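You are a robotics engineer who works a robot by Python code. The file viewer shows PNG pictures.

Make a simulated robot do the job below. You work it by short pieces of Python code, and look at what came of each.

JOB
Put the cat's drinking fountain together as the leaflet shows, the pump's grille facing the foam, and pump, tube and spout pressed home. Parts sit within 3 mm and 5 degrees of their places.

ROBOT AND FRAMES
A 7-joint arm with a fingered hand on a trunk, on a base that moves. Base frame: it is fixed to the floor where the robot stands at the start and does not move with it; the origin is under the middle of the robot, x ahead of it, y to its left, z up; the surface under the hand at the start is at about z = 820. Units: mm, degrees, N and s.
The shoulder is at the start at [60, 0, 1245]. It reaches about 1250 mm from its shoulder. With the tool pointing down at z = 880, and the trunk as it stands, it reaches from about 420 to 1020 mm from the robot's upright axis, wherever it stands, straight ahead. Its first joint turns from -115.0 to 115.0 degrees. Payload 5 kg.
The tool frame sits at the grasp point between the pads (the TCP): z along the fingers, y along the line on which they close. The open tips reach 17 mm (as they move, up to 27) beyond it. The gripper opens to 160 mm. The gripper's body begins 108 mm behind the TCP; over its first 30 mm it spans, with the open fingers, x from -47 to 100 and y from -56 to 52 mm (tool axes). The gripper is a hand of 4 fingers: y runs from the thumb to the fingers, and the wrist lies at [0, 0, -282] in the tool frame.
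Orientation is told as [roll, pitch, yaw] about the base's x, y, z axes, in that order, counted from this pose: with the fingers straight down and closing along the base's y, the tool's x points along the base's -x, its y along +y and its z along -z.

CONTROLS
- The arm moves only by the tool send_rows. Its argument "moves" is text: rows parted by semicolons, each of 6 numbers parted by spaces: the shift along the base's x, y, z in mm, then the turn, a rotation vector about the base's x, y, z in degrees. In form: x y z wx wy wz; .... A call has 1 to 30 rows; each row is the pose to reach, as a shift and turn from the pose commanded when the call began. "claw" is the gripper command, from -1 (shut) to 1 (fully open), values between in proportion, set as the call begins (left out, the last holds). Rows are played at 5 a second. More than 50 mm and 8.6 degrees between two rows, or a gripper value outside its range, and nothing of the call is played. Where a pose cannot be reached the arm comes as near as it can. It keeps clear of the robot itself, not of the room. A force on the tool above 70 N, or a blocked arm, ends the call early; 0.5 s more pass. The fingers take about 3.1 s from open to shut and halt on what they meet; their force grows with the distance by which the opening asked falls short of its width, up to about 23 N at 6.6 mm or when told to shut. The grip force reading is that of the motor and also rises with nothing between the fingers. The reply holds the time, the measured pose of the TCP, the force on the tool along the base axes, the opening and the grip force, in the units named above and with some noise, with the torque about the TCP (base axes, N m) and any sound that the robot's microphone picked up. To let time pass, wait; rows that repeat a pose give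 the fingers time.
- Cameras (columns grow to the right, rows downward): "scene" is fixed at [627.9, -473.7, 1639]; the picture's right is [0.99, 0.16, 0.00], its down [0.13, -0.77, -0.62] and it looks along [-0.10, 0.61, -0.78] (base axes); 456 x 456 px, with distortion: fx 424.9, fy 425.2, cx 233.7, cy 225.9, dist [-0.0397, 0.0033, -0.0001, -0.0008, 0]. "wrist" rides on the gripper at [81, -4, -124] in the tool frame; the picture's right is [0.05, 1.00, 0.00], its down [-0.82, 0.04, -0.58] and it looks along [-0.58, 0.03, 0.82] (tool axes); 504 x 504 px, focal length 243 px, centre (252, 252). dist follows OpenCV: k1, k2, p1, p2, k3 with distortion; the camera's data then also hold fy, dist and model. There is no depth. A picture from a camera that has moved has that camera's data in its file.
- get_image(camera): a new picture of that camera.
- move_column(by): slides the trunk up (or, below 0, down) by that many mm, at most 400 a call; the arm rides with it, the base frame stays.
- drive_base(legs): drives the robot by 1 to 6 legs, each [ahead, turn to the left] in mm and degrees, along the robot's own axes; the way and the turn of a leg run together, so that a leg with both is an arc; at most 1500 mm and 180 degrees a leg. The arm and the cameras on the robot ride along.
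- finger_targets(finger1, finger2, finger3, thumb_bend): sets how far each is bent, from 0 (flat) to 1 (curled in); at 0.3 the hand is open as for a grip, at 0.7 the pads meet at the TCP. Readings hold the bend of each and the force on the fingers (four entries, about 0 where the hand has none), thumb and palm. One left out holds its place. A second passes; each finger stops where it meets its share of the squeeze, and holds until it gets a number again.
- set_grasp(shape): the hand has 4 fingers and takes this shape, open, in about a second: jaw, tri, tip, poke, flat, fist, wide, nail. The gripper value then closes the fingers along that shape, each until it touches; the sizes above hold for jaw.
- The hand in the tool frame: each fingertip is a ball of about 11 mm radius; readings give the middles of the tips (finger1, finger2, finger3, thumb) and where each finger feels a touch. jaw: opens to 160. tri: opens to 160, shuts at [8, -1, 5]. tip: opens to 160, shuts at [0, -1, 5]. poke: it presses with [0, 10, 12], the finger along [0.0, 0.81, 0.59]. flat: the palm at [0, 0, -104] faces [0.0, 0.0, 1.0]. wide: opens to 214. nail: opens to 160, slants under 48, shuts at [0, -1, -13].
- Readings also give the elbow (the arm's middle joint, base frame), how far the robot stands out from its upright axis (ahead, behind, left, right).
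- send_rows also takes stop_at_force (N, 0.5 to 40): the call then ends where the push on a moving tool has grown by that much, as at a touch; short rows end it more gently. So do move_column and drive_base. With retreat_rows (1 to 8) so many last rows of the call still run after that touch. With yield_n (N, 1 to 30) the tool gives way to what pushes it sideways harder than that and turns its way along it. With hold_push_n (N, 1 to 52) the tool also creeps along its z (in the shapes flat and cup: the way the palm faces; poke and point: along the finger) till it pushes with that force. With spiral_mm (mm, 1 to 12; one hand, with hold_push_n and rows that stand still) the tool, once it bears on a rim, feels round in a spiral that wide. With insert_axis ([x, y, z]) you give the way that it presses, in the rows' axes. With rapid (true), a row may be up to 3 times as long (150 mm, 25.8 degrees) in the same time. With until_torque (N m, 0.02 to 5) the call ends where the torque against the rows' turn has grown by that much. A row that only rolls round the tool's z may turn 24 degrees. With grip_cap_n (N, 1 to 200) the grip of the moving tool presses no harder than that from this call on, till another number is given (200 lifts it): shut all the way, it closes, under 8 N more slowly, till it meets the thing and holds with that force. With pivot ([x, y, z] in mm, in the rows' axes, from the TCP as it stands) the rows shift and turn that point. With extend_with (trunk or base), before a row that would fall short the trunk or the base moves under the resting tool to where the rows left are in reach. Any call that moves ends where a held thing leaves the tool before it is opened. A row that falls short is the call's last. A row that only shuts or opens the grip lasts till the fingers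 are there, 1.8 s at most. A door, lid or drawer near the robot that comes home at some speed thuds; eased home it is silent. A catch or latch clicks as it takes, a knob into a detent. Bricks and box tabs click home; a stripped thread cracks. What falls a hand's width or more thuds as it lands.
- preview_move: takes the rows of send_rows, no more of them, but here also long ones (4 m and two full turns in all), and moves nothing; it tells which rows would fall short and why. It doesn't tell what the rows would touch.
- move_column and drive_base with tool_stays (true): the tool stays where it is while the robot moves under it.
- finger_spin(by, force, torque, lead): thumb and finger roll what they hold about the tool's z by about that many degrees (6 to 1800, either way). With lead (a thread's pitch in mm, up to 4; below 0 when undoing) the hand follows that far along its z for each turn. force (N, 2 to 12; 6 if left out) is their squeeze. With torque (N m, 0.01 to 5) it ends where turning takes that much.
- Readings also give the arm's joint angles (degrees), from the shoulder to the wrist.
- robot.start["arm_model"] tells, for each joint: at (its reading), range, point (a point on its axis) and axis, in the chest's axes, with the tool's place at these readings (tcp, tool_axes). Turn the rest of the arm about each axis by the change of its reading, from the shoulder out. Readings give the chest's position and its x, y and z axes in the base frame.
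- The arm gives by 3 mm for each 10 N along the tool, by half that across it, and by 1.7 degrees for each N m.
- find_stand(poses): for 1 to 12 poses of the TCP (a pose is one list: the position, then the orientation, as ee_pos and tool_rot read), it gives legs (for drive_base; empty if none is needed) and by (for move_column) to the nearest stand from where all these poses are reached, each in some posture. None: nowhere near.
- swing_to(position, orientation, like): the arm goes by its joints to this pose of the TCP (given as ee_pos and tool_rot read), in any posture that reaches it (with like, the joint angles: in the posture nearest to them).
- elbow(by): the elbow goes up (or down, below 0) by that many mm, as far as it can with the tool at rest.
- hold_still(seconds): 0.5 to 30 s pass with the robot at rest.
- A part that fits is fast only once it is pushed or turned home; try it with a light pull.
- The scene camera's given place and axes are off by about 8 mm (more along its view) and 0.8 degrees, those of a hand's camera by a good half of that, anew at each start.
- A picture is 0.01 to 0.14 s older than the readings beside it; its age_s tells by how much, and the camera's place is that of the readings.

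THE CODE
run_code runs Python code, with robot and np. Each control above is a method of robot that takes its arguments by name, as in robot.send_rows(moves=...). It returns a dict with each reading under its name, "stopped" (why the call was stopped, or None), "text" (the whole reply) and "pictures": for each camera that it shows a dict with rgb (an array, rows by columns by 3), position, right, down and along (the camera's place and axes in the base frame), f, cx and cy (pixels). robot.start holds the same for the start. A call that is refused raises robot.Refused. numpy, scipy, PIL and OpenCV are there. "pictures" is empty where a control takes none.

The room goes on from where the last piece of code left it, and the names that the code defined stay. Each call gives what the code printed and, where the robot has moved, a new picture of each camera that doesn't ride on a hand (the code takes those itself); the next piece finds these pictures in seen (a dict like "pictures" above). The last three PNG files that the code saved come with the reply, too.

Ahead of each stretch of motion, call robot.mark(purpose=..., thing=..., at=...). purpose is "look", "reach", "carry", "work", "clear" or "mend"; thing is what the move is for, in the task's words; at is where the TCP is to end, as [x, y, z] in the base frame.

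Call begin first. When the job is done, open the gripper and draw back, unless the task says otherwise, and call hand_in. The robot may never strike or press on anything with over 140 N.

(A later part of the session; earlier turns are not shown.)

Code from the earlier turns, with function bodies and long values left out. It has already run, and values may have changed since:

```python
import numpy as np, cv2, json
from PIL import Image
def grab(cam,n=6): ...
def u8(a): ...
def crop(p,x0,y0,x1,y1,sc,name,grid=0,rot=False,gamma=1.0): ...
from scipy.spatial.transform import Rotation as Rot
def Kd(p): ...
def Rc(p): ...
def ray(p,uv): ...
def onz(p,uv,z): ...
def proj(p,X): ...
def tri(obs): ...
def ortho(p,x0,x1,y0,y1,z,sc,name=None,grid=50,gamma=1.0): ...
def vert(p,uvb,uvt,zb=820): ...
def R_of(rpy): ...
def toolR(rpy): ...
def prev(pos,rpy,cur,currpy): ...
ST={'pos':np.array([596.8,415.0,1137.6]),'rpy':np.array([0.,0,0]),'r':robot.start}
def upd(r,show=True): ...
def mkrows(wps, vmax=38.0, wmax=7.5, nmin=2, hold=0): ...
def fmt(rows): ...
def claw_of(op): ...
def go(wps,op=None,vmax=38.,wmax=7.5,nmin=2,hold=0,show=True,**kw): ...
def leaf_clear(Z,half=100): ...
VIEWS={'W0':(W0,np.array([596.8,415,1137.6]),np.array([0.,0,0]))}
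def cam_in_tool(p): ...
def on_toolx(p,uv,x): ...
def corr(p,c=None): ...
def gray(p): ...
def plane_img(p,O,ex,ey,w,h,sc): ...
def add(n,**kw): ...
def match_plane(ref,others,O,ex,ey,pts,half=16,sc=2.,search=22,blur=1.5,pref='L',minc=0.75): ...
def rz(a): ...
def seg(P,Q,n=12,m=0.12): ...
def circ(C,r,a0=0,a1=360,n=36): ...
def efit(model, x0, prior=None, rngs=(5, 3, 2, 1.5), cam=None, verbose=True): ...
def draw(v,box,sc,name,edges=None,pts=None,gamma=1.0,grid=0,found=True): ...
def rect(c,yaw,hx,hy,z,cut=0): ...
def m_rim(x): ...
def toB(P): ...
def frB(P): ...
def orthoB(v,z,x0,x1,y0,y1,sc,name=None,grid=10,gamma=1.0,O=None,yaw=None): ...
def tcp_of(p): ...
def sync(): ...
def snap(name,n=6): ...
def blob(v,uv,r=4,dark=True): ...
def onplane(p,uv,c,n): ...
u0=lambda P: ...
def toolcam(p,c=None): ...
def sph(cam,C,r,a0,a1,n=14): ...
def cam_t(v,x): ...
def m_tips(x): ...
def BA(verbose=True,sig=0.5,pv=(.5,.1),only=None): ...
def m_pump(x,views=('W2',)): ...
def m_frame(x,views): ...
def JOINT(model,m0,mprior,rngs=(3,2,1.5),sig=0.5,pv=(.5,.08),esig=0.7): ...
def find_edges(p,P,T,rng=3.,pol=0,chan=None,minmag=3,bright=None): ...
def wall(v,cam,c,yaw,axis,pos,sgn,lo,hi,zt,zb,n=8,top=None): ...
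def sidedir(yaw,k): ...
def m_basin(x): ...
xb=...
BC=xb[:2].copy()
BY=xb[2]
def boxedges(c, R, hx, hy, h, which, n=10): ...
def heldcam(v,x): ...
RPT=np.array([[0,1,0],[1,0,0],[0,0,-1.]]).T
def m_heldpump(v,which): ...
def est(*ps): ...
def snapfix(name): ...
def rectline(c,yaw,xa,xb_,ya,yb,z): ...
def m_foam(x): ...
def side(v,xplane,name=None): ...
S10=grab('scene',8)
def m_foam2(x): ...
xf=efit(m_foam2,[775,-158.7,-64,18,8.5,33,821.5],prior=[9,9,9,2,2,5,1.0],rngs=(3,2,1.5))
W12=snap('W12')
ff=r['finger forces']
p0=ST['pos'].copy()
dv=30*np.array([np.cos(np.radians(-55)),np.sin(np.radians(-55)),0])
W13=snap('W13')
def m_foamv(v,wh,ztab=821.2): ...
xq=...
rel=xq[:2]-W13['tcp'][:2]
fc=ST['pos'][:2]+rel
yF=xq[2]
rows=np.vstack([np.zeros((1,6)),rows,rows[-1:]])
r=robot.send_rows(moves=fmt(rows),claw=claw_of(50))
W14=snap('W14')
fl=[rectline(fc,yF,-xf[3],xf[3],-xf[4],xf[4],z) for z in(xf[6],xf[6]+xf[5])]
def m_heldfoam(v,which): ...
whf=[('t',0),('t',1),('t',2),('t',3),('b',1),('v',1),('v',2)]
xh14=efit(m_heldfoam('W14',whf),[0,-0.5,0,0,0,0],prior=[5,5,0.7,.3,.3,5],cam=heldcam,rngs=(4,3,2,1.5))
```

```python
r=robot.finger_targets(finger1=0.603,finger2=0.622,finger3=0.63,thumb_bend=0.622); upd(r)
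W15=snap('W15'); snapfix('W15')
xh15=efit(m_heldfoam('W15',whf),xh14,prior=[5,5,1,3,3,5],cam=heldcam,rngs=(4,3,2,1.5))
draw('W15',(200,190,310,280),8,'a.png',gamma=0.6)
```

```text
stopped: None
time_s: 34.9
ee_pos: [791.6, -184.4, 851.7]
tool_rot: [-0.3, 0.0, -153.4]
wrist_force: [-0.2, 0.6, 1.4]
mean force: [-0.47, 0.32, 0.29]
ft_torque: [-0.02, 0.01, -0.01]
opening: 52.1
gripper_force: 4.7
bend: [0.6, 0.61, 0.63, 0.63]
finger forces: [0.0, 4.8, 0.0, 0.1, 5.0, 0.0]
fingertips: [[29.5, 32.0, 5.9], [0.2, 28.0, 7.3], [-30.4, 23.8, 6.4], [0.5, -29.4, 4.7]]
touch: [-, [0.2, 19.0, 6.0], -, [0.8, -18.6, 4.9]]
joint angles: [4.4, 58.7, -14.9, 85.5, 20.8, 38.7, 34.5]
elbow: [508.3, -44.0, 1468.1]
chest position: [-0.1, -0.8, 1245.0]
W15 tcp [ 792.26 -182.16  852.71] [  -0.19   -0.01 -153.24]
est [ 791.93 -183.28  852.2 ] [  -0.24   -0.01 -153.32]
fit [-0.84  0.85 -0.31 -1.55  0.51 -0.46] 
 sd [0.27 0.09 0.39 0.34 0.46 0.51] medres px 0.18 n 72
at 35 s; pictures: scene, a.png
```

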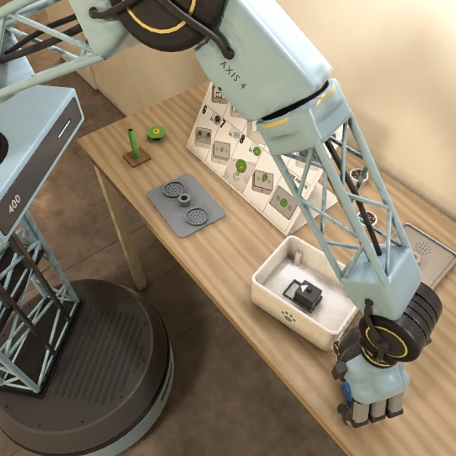

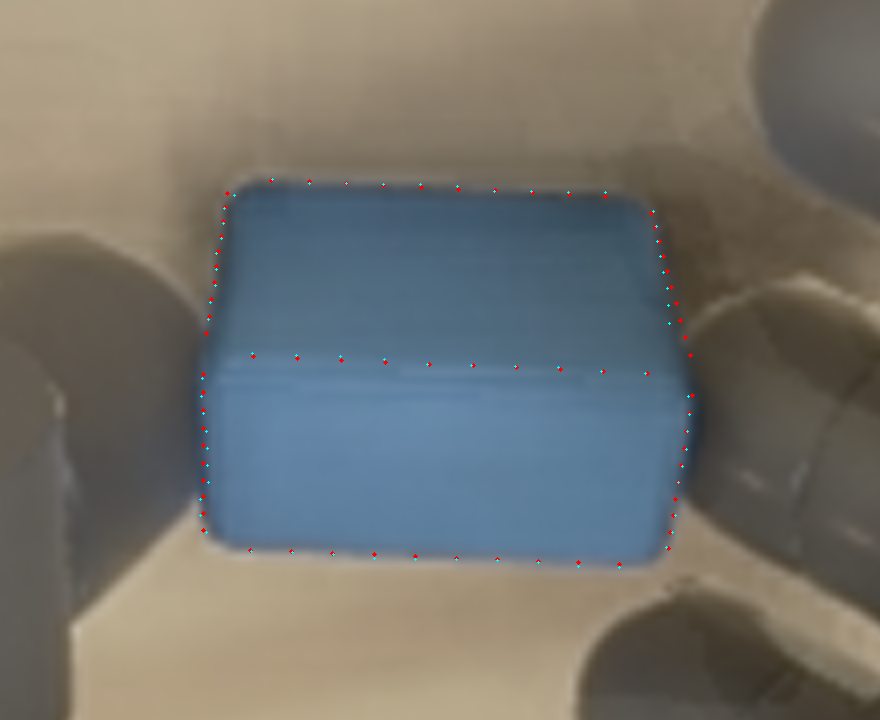

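```python
p0=ST['pos'].copy(); yawF=BY-180+0.4
tgt=frB([-34.4,0,0])-toolR([0,0,yawF])@np.array([-0.9,0.7,0]); print(tgt)
robot.mark(purpose='carry',thing='foam',at=[float(tgt[0]),float(tgt[1]),865])
go([([p0[0],p0[1],900],-153.4),([p0[0]-12,p0[1]+18,954],-159),([700,-35,958],-198),([tgt[0],tgt[1],930],yawF)],vmax=34,hold=1)
W16=snap('W16'); snapfix('W16')
pk=rectline(BC,BY,-44.4,-24.5,-19.8,19.8,837); pt=rectline(BC,BY,-21.4,21.4,-18.35,18.35,864)
draw('W16',(0,0,504,504),2,'a.png',edges=[pk,pt,rectline(BC,BY,-94.5,94.5,-69.4,69.4,905.4)])
draw('W16',(190,120,330,280),7,'b.png',edges=[pk,pt],gamma=0.7,grid=10)
```

```text
[671.17  17.31   0.  ]
stopped: None
time_s: 38.1
ee_pos: [671.1, 16.2, 928.4]
tool_rot: [0.2, -0.4, 151.5]
wrist_force: [-0.3, -0.3, -0.2]
ft_torque: [-0.01, 0.03, 0.01]
opening: 51.4
gripper_force: 4.7
bend: [0.6, 0.61, 0.63, 0.63]
finger forces: [0.0, 5.0, 0.0, 0.0, 5.1, 0.0]
fingertips: [[29.5, 32.0, 5.9], [0.2, 28.0, 7.3], [-30.4, 23.8, 6.4], [0.5, -29.4, 4.7]]
touch: [-, [-0.2, 18.9, 7.0], -, [0.1, -18.9, 5.1]]
joint angles: [-23.4, 44.5, -27.9, 110.9, 35.9, 33.9, 90.0]
elbow: [414.5, 132.9, 1574.7]
joints allow a turn about the tool's z of: [100.0, -340.0]
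chest position: [-0.1, -0.8, 1245.0]
W16 tcp [673.61  18.3  928.97] [  0.19  -0.39 151.56]
est [672.36  17.25 928.68] [  0.2   -0.39 151.53]
at 38 s; pictures: scene, a.png, b.png
```

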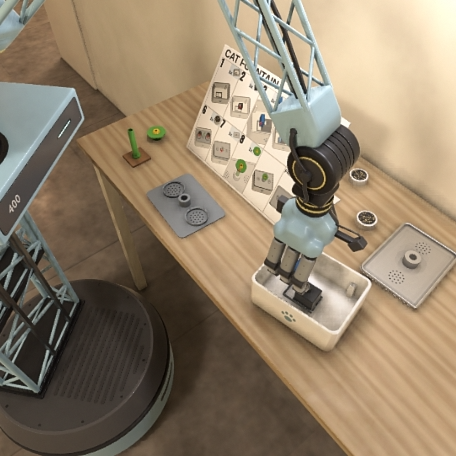

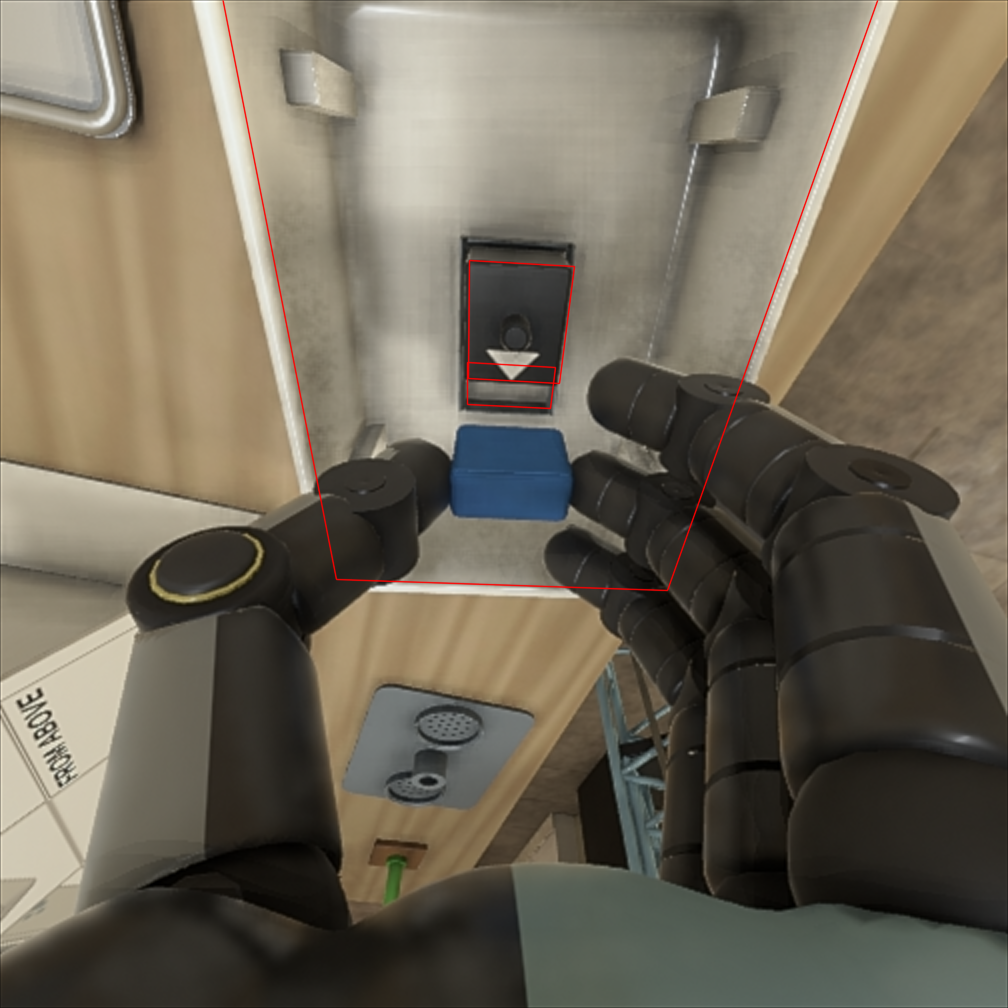

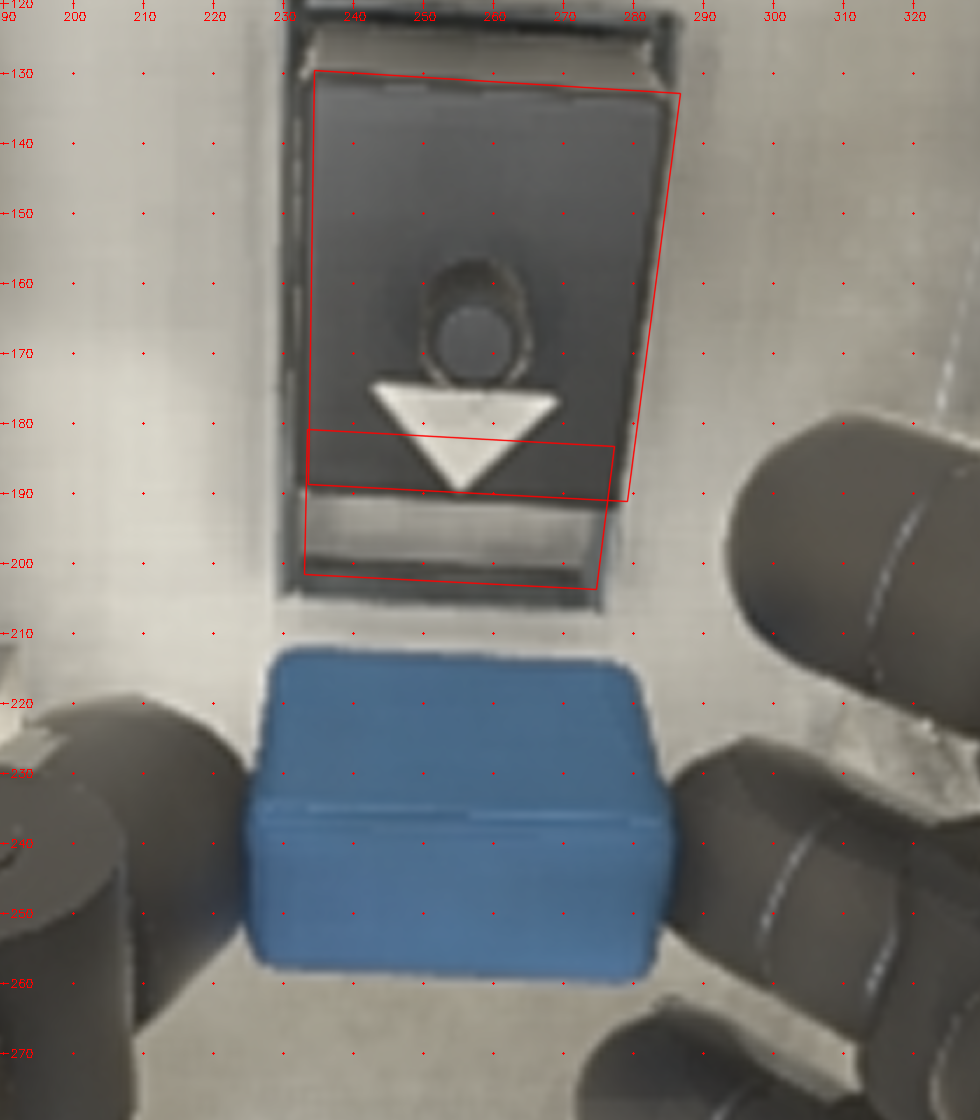

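```python
def shifted(v,x):
    # view v with its tool pose moved by x[:3] (base) and turned by x[3:6] about the TCP
    p=corr(VIEWS[v]); t=VIEWS[v]['tcp']; Q=Rot.from_rotvec(x[3:6],degrees=True).as_matrix(); q=dict(p)
    q['position']=t+x[:3]+Q@(p['position']-t)
    for k in('right','down','along'): q[k]=Q@p[k]
    return q
def rimedges(v,spec,n=12):
    o=rect(BC,BY,xb[12],xb[13],xb[14],16); i=rect(BC,BY,xb[12]-xb[15],xb[13]-xb[15],xb[14],14); E=[]
    for w,k,a,b in spec:
        P,Q=(o if w=='o' else i)[k]; E.append((v,seg(P+(Q-P)*a,P+(Q-P)*b,n,0.03),{'bright':sidedir(BY,k)*(-1 if w=='o' else 1)}))
    return E
def locate(v,E,pr=(1.2,1.2,1.0,.1,.1,.1),rngs=(4,3,2,1.5)):
    x=efit(lambda x:E,np.zeros(6),prior=pr,cam=shifted,rngs=rngs)
    VIEWS[v]['fix']=x
    t=VIEWS[v]['tcp']+x[:3]; rpy=(Rot.from_rotvec(x[3:6],degrees=True)*R_of(VIEWS[v]['rpy'])).as_euler('xyz',degrees=True)
    print('tcp',t,rpy,'in basin',toB(t)); return t,rpy
cam=W16['position']
E=rimedges('W16',[('o',1,0.1,0.6),('i',1,0.1,0.6),('o',3,0.55,0.9),('i',3,0.55,0.9),('o',2,0.15,0.7),('i',2,0.15,0.7)])
E+=[wall('W16',cam,BC,BY,1,22.4,1,-40,20,837,829.3,12),wall('W16',cam,BC,BY,0,-47,-1,-15,15,837,829.3,10),wall('W16',cam,BC,BY,0,25.3,1,-15,15,837,829.3,10),wall('W16',cam,BC,BY,0,-44.4,1,-15,15,837,829.3,10),wall('W16',cam,BC,BY,1,-22.4,-1,-45,-35,837,829.3,6)]
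t16,r16=locate('W16',E)
draw('W16',(100,40,440,320),4,'a.png')
c16=shifted('W16',W16['fix'])
for n,uv,z in[('pump far L',(231.8,189.3),864),('pump far R',(278,192.2),864),('pump near L',(233.3,130.5),864),('pump near R',(285.5,133.6),864),('nipple top',(257.3,168.3),879)]: print(n,toB(onz(c16,uv,z)))
xh16=efit(m_heldfoam('W16',whf),xh15,prior=[5,5,1,3,3,5],cam=heldcam,rngs=(3,2,1.5))
P,e=tri([(c16,(257.3,168.3)),(corr(S10),(309.5,288.2))]); print('nipple',toB(P),e)
```

```text
fit [ 0.   -1.35 -0.57  0.02  0.06  0.14] 
 sd [0.23 0.19 0.14 0.09 0.1  0.09] medres px 0.18 n 112
tcp [673.62  16.96 928.39] [  0.2   -0.45 151.7 ] in basin [-31.19   1.57 928.39]
pump far L [-21.17  18.54 864.  ]
pump far R [-21.47 -18.59 864.  ]
pump near L [ 21.4   18.06 864.  ]
pump near R [ 21.62 -18.52 864.  ]
nipple top [  0.93   0.24 879.  ]
fit [-1.52  0.95  0.69 -1.    0.78 -0.1 ] 
 sd [0.3  0.09 0.4  0.42 0.45 0.56] medres px 0.21 n 73
nipple [  0.61   0.04 876.24] [array([ 0.1, -0.7]), array([-0.2, -0.2])]
at 38 s; pictures: a.png
```

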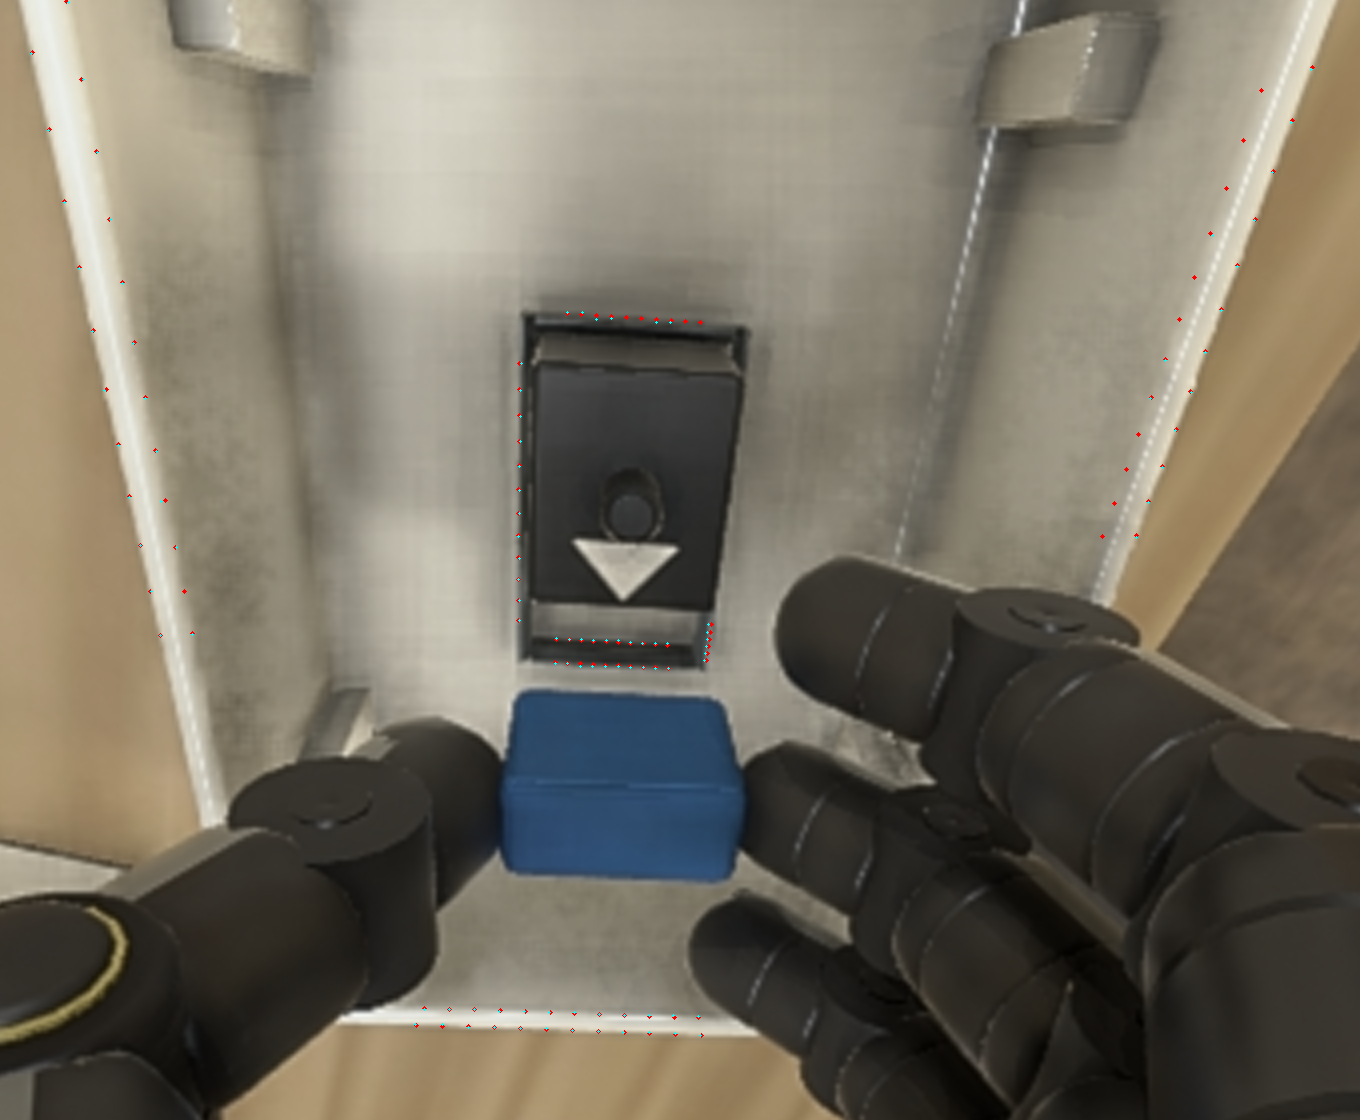

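```python
ST['pos']=t16.copy(); ST['rpy']=r16.copy(); ST['yaw']=-208.3
tgt=frB([-33.3,0.5,0])
go([([tgt[0],tgt[1],905],-208.5),([tgt[0],tgt[1],874],-208.5)],vmax=16,hold=1)
W17=snap('W17'); snapfix('W17')
cam=W17['position']
def pumpedges(v,spec): return [(v,e) for e in boxedges(np.r_[BC,864],rz(BY),21.4,18.45,34,spec)]
E=rimedges('W17',[('o',1,0.3,0.5),('i',1,0.3,0.5),('o',2,0.2,0.6),('i',2,0.2,0.6)])
E+=[wall('W17',cam,BC,BY,1,22.4,1,-10,20,837,829.3,12),wall('W17',cam,BC,BY,0,25.3,1,-15,15,837,829.3,10)]+pumpedges('W17',[('t',0),('t',2),('t',3,0.5,1),('t',1)])
t17,r17=locate('W17',E)
draw('W17',(130,80,400,340),5,'a.png',gamma=0.7)
crop(W17,0,0,504,504,2,'b.png')
S17=grab('scene',6); crop(S17,240,220,360,340,8,'c.png')
```

```text
stopped: None
time_s: 39.7
ee_pos: [671.0, 14.6, 873.8]
tool_rot: [-0.2, 0.3, 151.0]
wrist_force: [1.0, 1.0, 0.0]
ft_torque: [-0.02, 0.03, 0.01]
opening: 51.7
gripper_force: 5.1
bend: [0.6, 0.61, 0.63, 0.63]
finger forces: [0.2, 5.0, 0.0, 0.0, 4.9, 0.0]
fingertips: [[29.5, 32.0, 5.9], [0.2, 28.0, 7.3], [-30.4, 23.8, 6.4], [0.5, -29.4, 4.7]]
touch: [-, [-0.5, 18.8, 7.5], -, [-0.8, -18.1, 4.7]]
joint angles: [-20.0, 48.6, -23.5, 111.1, 39.7, 28.0, 86.8]
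elbow: [443.1, 118.8, 1542.2]
joints allow a turn about the tool's z of: [110.0, -350.0]
chest position: [-0.1, -0.8, 1245.0]
W17 tcp [671.43  16.28 874.53] [ -0.38   0.39 151.01]
est [671.21  15.44 874.17] [ -0.29   0.34 151.01]
fit [-0.7  -0.15 -0.92  0.08 -0.16 -0.  ] 
 sd [0.09 0.1  0.09 0.12 0.11 0.09] medres px 0.28 n 105
tcp [670.73  16.13 873.62] [ -0.53   0.48 151.01] in basin [-33.32  -0.54 873.62]
at 40 s; pictures: scene, a.png, b.png, c.png
```

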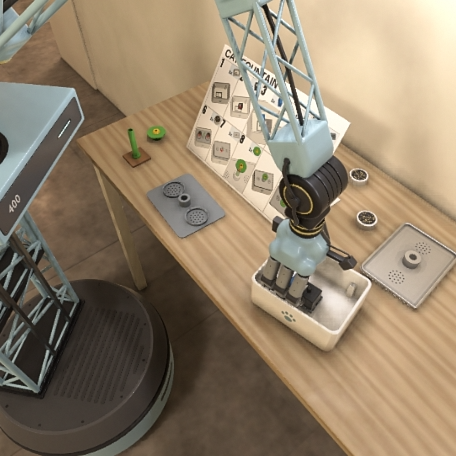

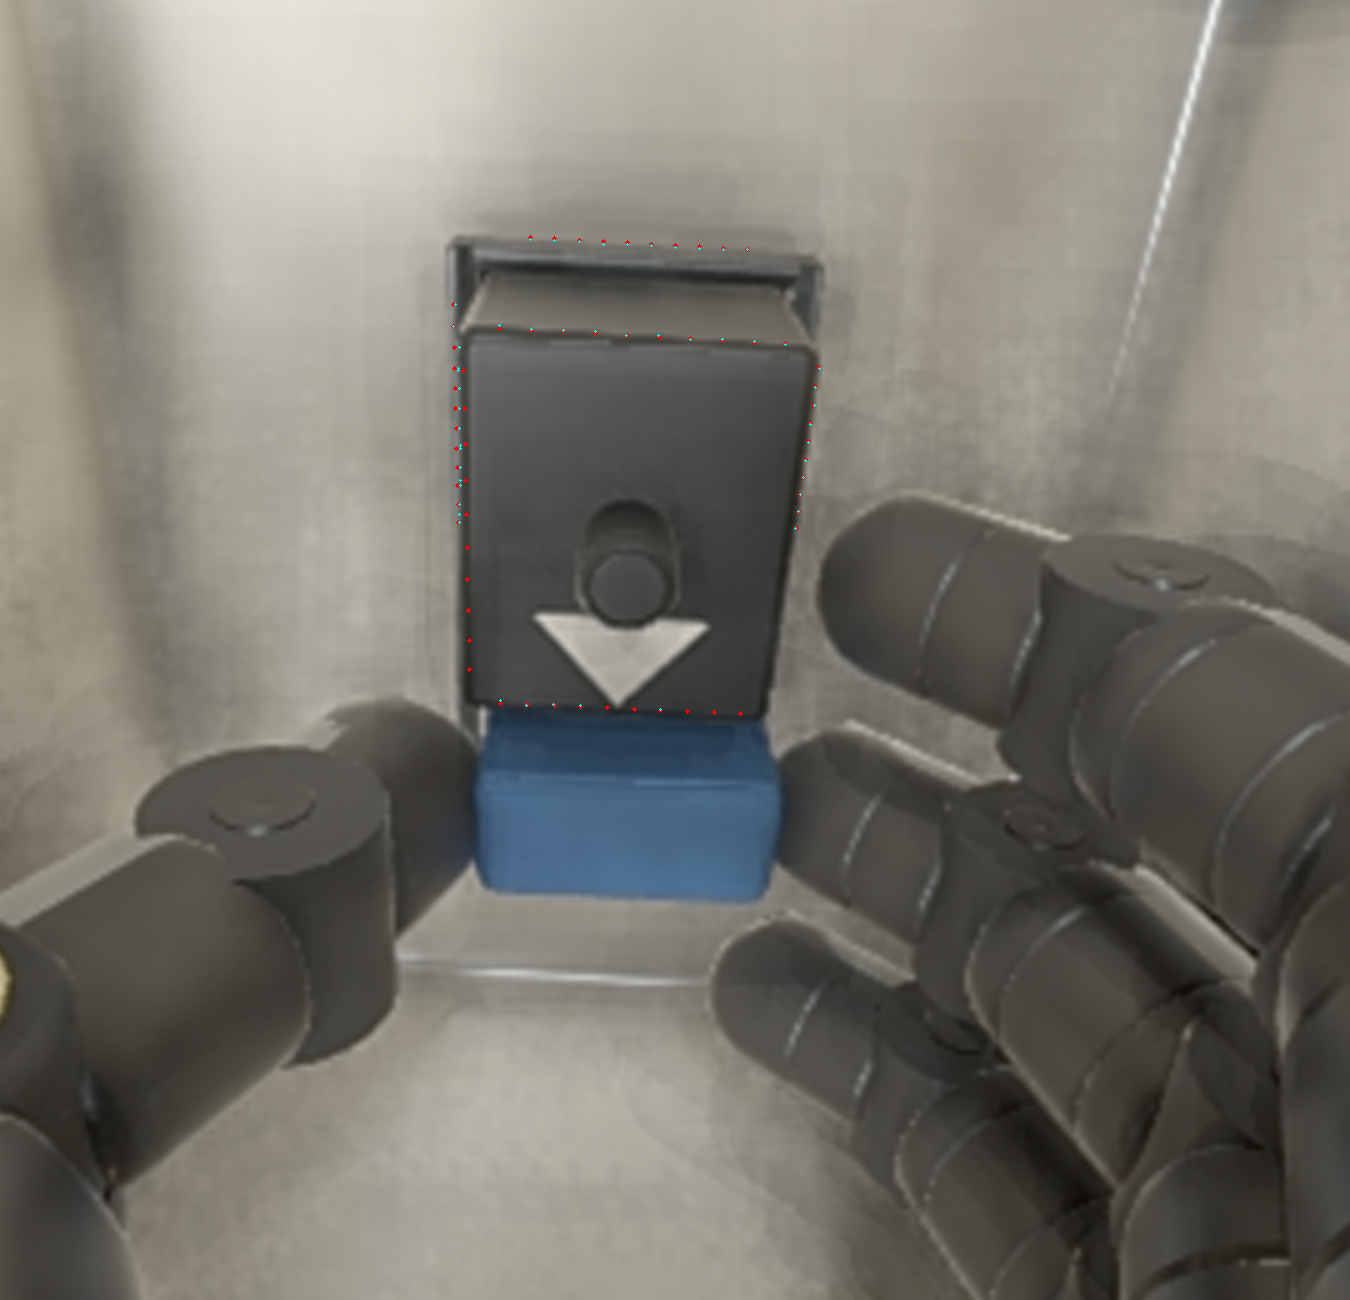

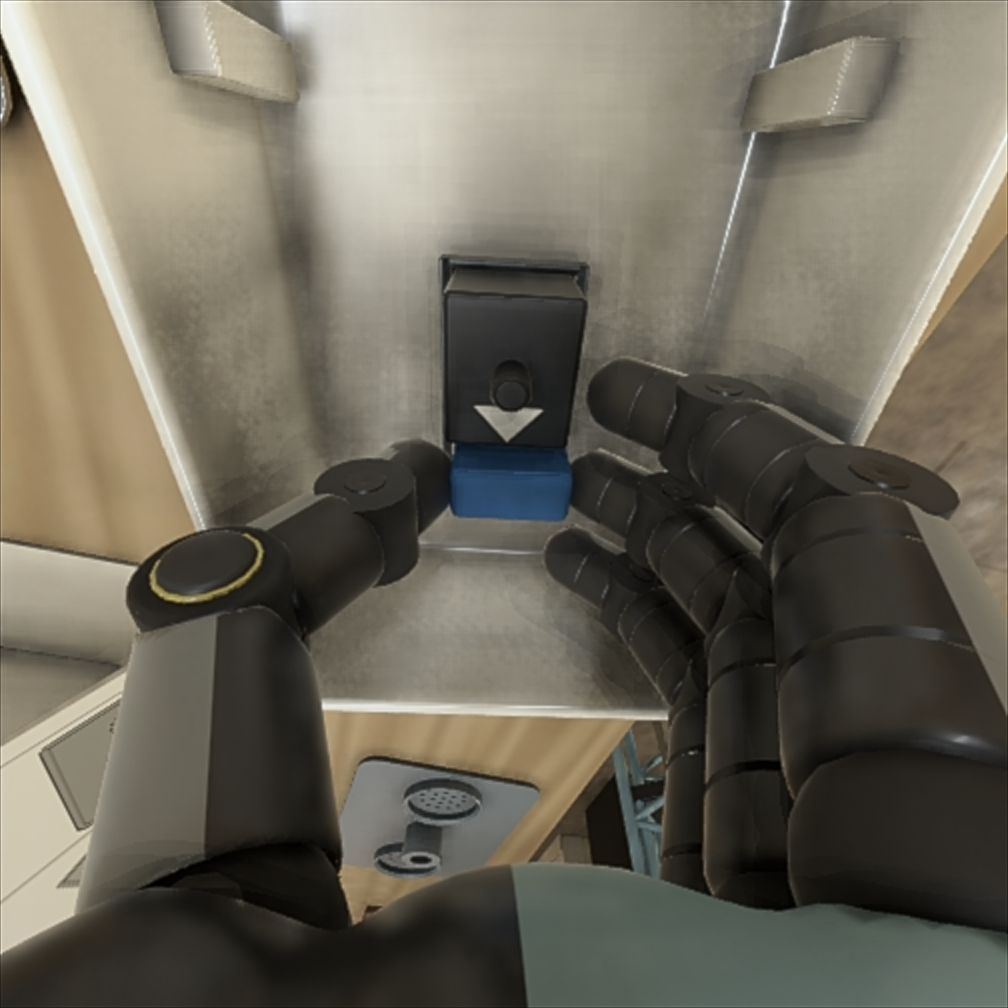

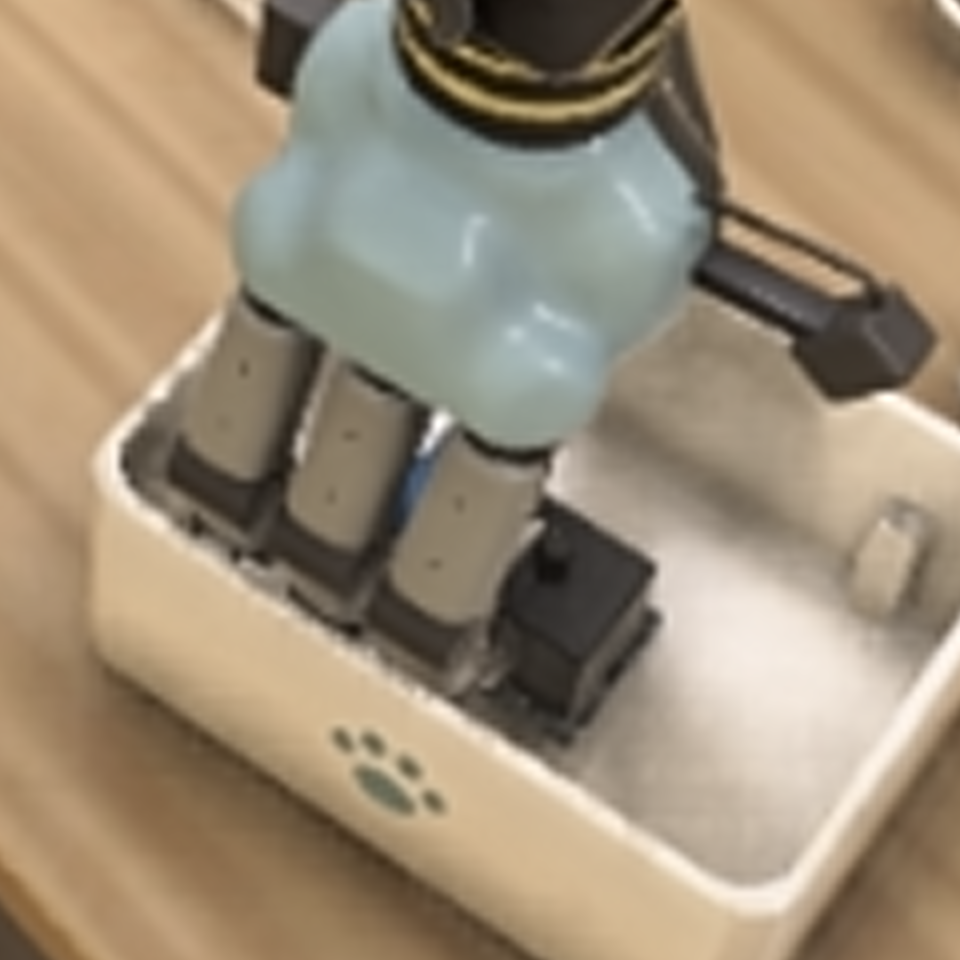

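```python
dv=rz(BY)@np.array([0,1.1,0])
rows=[np.r_[dv*a+[0,0,-z],0,0,0] for a,z in[(0.7,1),(1,2.5),(1,4.5),(1,6.5),(1,8.5),(1,10.3),(1,10.3)]]
r=robot.send_rows(moves=fmt(rows),stop_at_force=3); upd(r)
W18=snap('W18'); snapfix('W18')
cam=W18['position']
E=rimedges('W18',[('o',1,0.3,0.5),('i',1,0.3,0.5),('o',2,0.2,0.6),('i',2,0.2,0.6)])
E+=[wall('W18',cam,BC,BY,0,25.3,1,-15,15,837,829.3,10)]+pumpedges('W18',[('t',0),('t',2),('t',3,0.5,1),('t',1)])
t18,r18=locate('W18',E)
xh18=efit(m_heldfoam('W18',[('t',0),('t',1),('t',2),('t',3)]),xh16,prior=[5,5,.3,.3,.3,5],cam=heldcam,rngs=(3,2,1.5))
crop(W18,130,80,400,340,5,'a.png',gamma=0.7)
```

```text
stopped: stopped in row 7: the force on the tool changed by as much as was asked; the commanded pose now lies on the row's line, as far along as the tool got
time_s: 41.6
ee_pos: [669.3, 16.6, 866.8]
tool_rot: [-0.9, 0.6, 151.0]
wrist_force: [-2.7, -2.8, 2.1]
ft_torque: [0.09, -0.15, 0.05]
opening: 52.2
gripper_force: 9.0
bend: [0.6, 0.62, 0.63, 0.6]
finger forces: [3.0, 4.1, 0.1, 0.0, 9.9, 0.1]
fingertips: [[30.0, 29.9, 7.5], [0.2, 27.0, 5.1], [-30.4, 23.8, 6.4], [-0.6, -30.7, 3.2]]
touch: [[30.6, 68.7, -40.4], [-0.1, 17.9, 4.8], -, [0.2, -69.5, -37.8]]
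joint angles: [-19.2, 48.9, -22.5, 111.3, 40.5, 27.0, 85.9]
elbow: [444.0, 117.3, 1543.6]
joints allow a turn about the tool's z of: [110.0, -350.0]
chest position: [-0.3, -0.9, 1245.0]
stopped in row 7: the force on the tool changed by as much as was asked; the commanded pose now lies on the row's line, as far along as the tool got
W18 tcp [670.35  18.03 868.18] [ -0.77   0.41 151.22]
est [669.83  17.31 867.49] [ -0.83   0.51 151.11]
fit [ 0.37 -0.62 -0.49 -0.16 -0.21 -0.02] 
 sd [0.08 0.1  0.09 0.19 0.14 0.09] medres px 0.21 n 93
tcp [670.72  17.41 867.69] [ -0.73   0.68 151.2 ] in basin [-33.94   0.58 867.69]
fit [-1.7  -0.19 -0.7  -1.34  0.69 -0.24] 
 sd [0.37 0.09 0.52 0.5  0.31 0.56] medres px 0.27 n 45
at 42 s; pictures: scene, a.png
```

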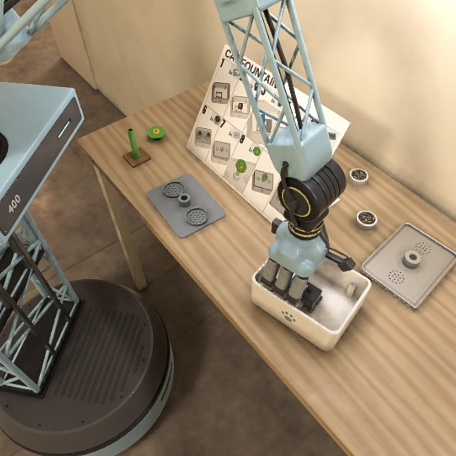

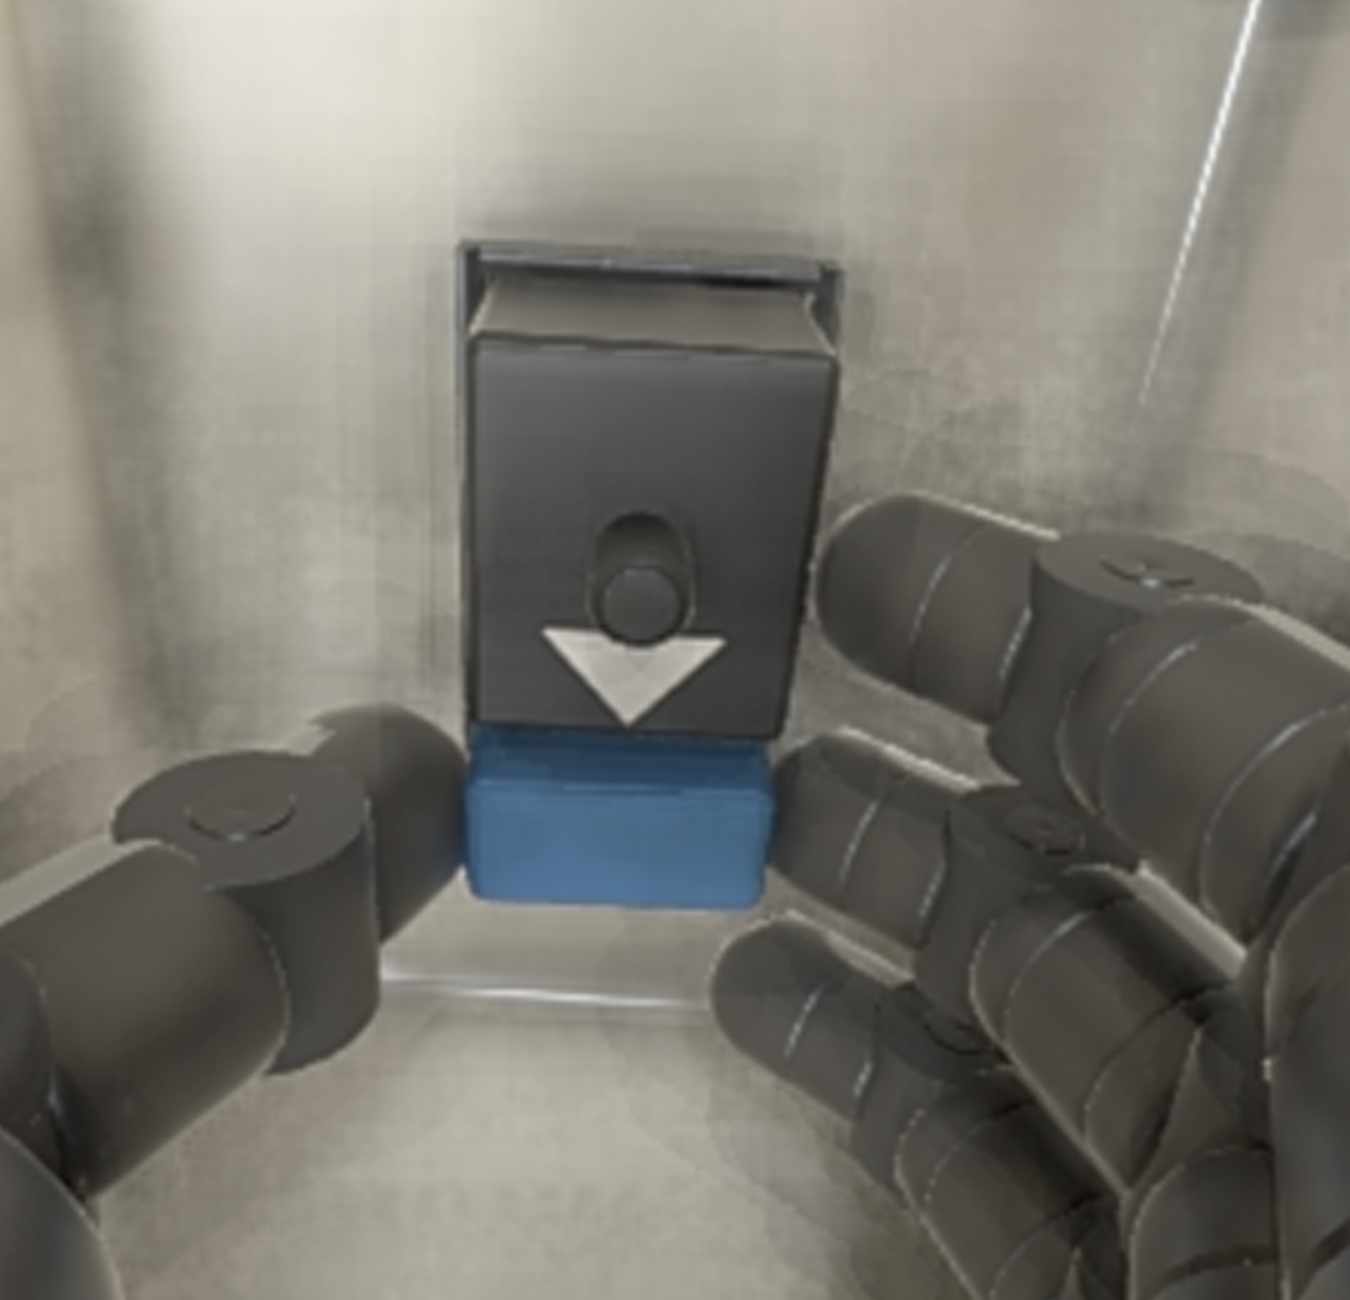

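```python
dv=rz(BY)@np.array([0.9,-0.4,0])+[0,0,1.2]
r=robot.send_rows(moves=fmt([np.r_[dv,0,0,0]]*2)); upd(r)
W19=snap('W19'); snapfix('W19')
cam=W19['position']
def Epump(v):
    cam=VIEWS[v]['position']
    return rimedges(v,[('o',1,0.3,0.5),('i',1,0.3,0.5),('o',2,0.2,0.6),('i',2,0.2,0.6)])+[wall(v,cam,BC,BY,0,25.3,1,-15,15,837,829.3,10)]+pumpedges(v,[('t',0),('t',2),('t',3,0.5,1),('t',1)])
t19,r19=locate('W19',Epump('W19'))
xh19=efit(m_heldfoam('W19',[('t',0),('t',1),('t',2),('t',3)]),xh18,prior=[5,5,.3,.3,.3,5],cam=heldcam,rngs=(3,2,1.5))
print('foam top in basin',toB(t19+toolR(r19)@xh19[:3]))
crop(W19,130,80,400,340,5,'a.png',gamma=0.7)
```

```text
stopped: None
time_s: 42.4
ee_pos: [672.3, 15.7, 868.1]
tool_rot: [-0.6, 0.4, 151.1]
wrist_force: [-0.1, -0.4, -0.8]
ft_torque: [0.03, 0.05, -0.01]
opening: 51.3
gripper_force: 1.6
bend: [0.6, 0.61, 0.63, 0.63]
finger forces: [0.3, 1.6, 0.0, 0.1, 1.7, 0.1]
fingertips: [[29.7, 30.3, 5.2], [-0.2, 28.8, 8.5], [-30.4, 23.8, 6.4], [-0.5, -28.6, 5.0]]
touch: [-, [0.2, 19.9, 6.9], -, [-0.4, -18.2, 5.3]]
joint angles: [-19.4, 48.9, -22.7, 111.1, 40.3, 27.3, 86.3]
elbow: [445.1, 117.0, 1540.7]
joints allow a turn about the tool's z of: [110.0, -350.0]
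chest position: [-0.0, -0.7, 1245.0]
W19 tcp [672.29  17.85 869.29] [ -0.73   0.41 151.06]
est [672.3   16.77 868.69] [ -0.66   0.4  151.08]
fit [-0.43  0.12 -0.42 -0.06 -0.1   0.04] 
 sd [0.08 0.1  0.09 0.11 0.1  0.1 ] medres px 0.23 n 94
tcp [671.87  17.97 868.87] [ -0.73   0.52 151.1 ] in basin [-33.21   1.62 868.87]
fit [-0.33  0.87 -0.41 -1.52  0.73 -0.54] 
 sd [0.26 0.1  0.37 0.35 0.3  0.52] medres px 0.23 n 45
foam top in basin [-33.54   0.74 869.26]
at 42 s; pictures: scene, a.png
```

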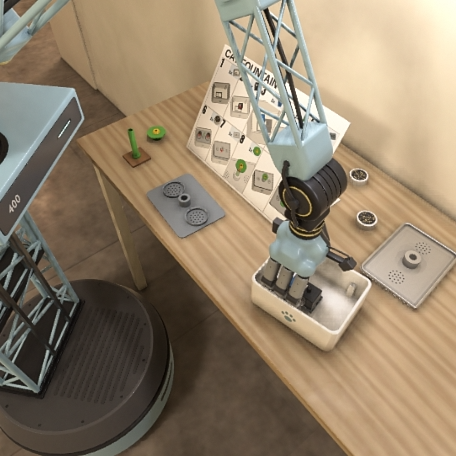

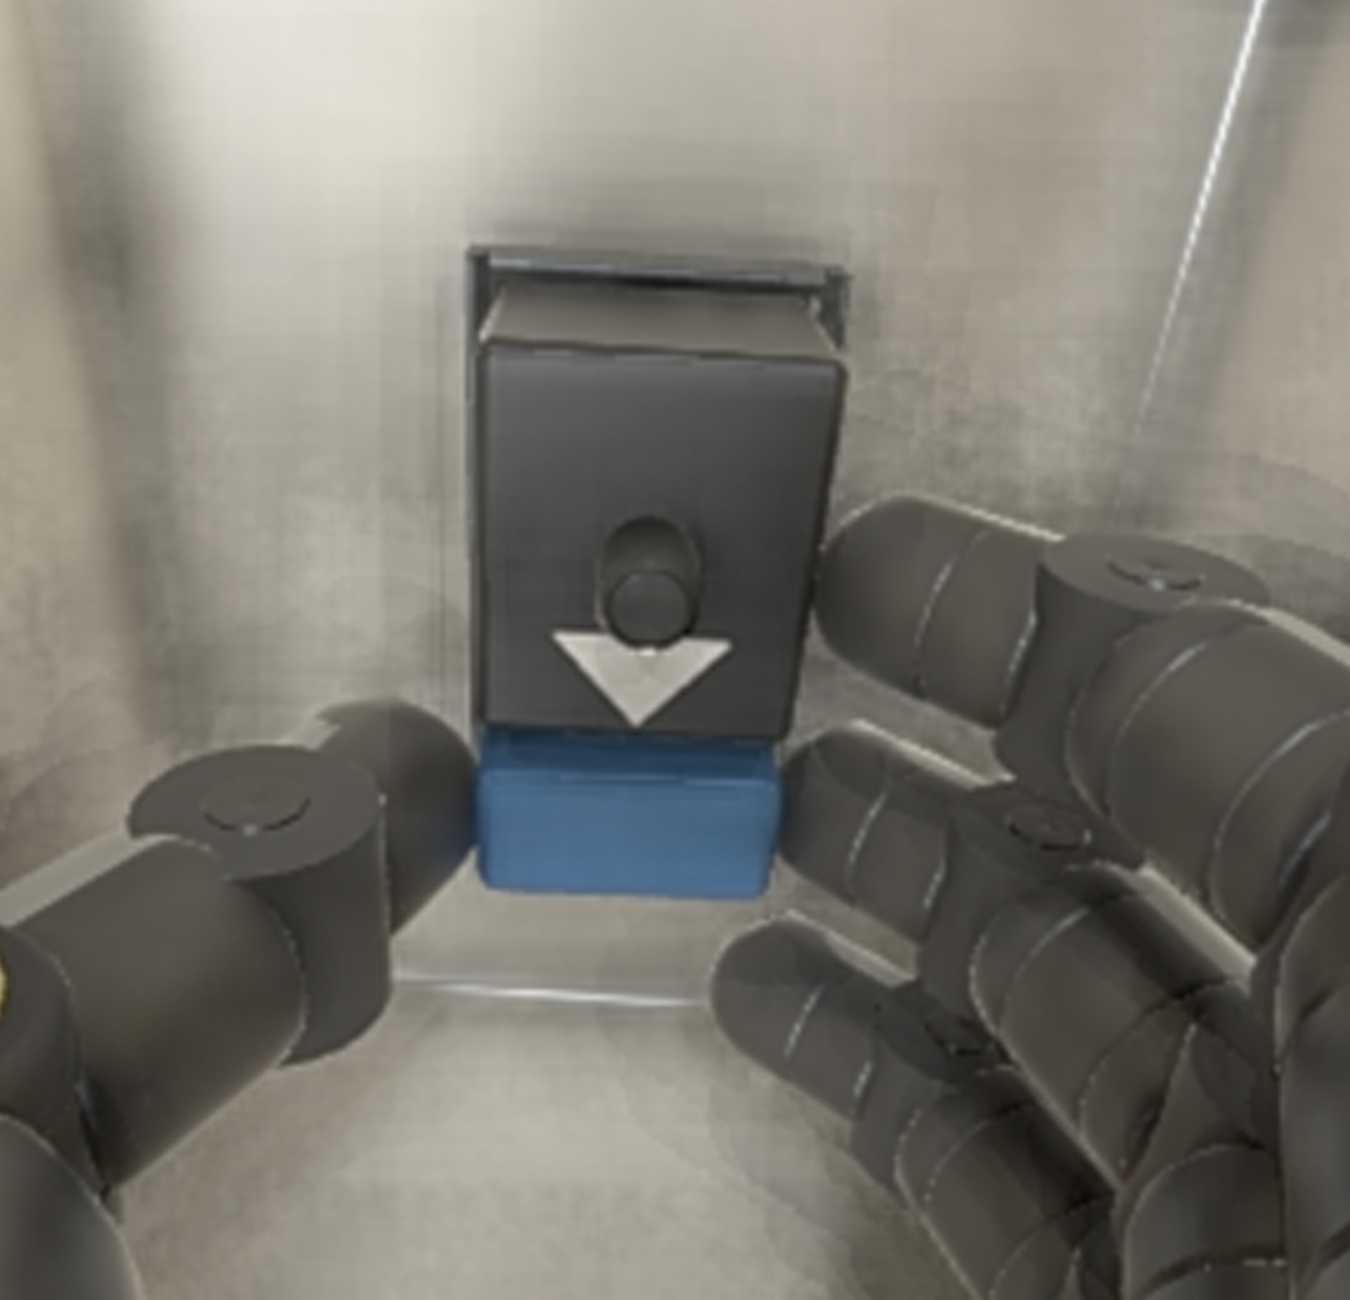

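```python
robot.mark(purpose='clear',thing='foam',at=[672,17,869])
r=robot.finger_targets(finger2=0.595,thumb_bend=0.617); upd(r)
W20=snap('W20'); snapfix('W20')
t20,r20=locate('W20',Epump('W20'))
W20['fixed']=True
fo=rectline(BC,BY,-34.3-8.7,-34.3+8.7,-18.2,18.2,860.5)
o=crop(W20,130,80,400,340,5,None,gamma=0.7)
c=shifted('W20',W20['fix']); uv=np.round((proj(c,np.array(fo))-[130,80])*5+2).astype(np.int32); cv2.polylines(o,[uv],False,(255,0,0),1); Image.fromarray(o).save('a.png')
```

```text
stopped: None
time_s: 43.7
ee_pos: [672.3, 16.8, 868.8]
tool_rot: [-0.7, 0.4, 151.2]
wrist_force: [0.5, 0.4, 1.5]
mean force: [-0.77, -1.19, 1.39]
ft_torque: [0.1, -0.04, 0.09]
opening: 57.9
gripper_force: 2.7
bend: [0.59, 0.59, 0.63, 0.63]
finger forces: [2.9, 0.0, 0.0, 0.0, 2.8, 0.0]
fingertips: [[29.7, 33.0, 6.1], [-0.2, 33.5, 7.5], [-30.4, 23.8, 6.4], [-0.5, -34.4, 7.2]]
touch: [[30.3, 69.9, -37.3], -, -, [0.2, -68.5, -35.4]]
joint angles: [-19.3, 48.8, -22.6, 111.1, 40.3, 27.3, 86.1]
elbow: [445.7, 117.1, 1543.1]
chest position: [-0.0, -0.7, 1245.0]
W20 tcp [672.94  18.14 869.65] [ -0.77   0.36 151.09]
est [672.62  17.47 869.22] [ -0.73   0.38 151.15]
fit [-0.66  0.16 -0.16 -0.05 -0.13  0.07] 
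 sd [0.09 0.1  0.09 0.11 0.11 0.11] medres px 0.23 n 93
tcp [672.28  18.3  869.49] [ -0.78   0.5  151.16] in basin [-33.     2.11 869.49]
at 44 s; pictures: scene, a.png
```

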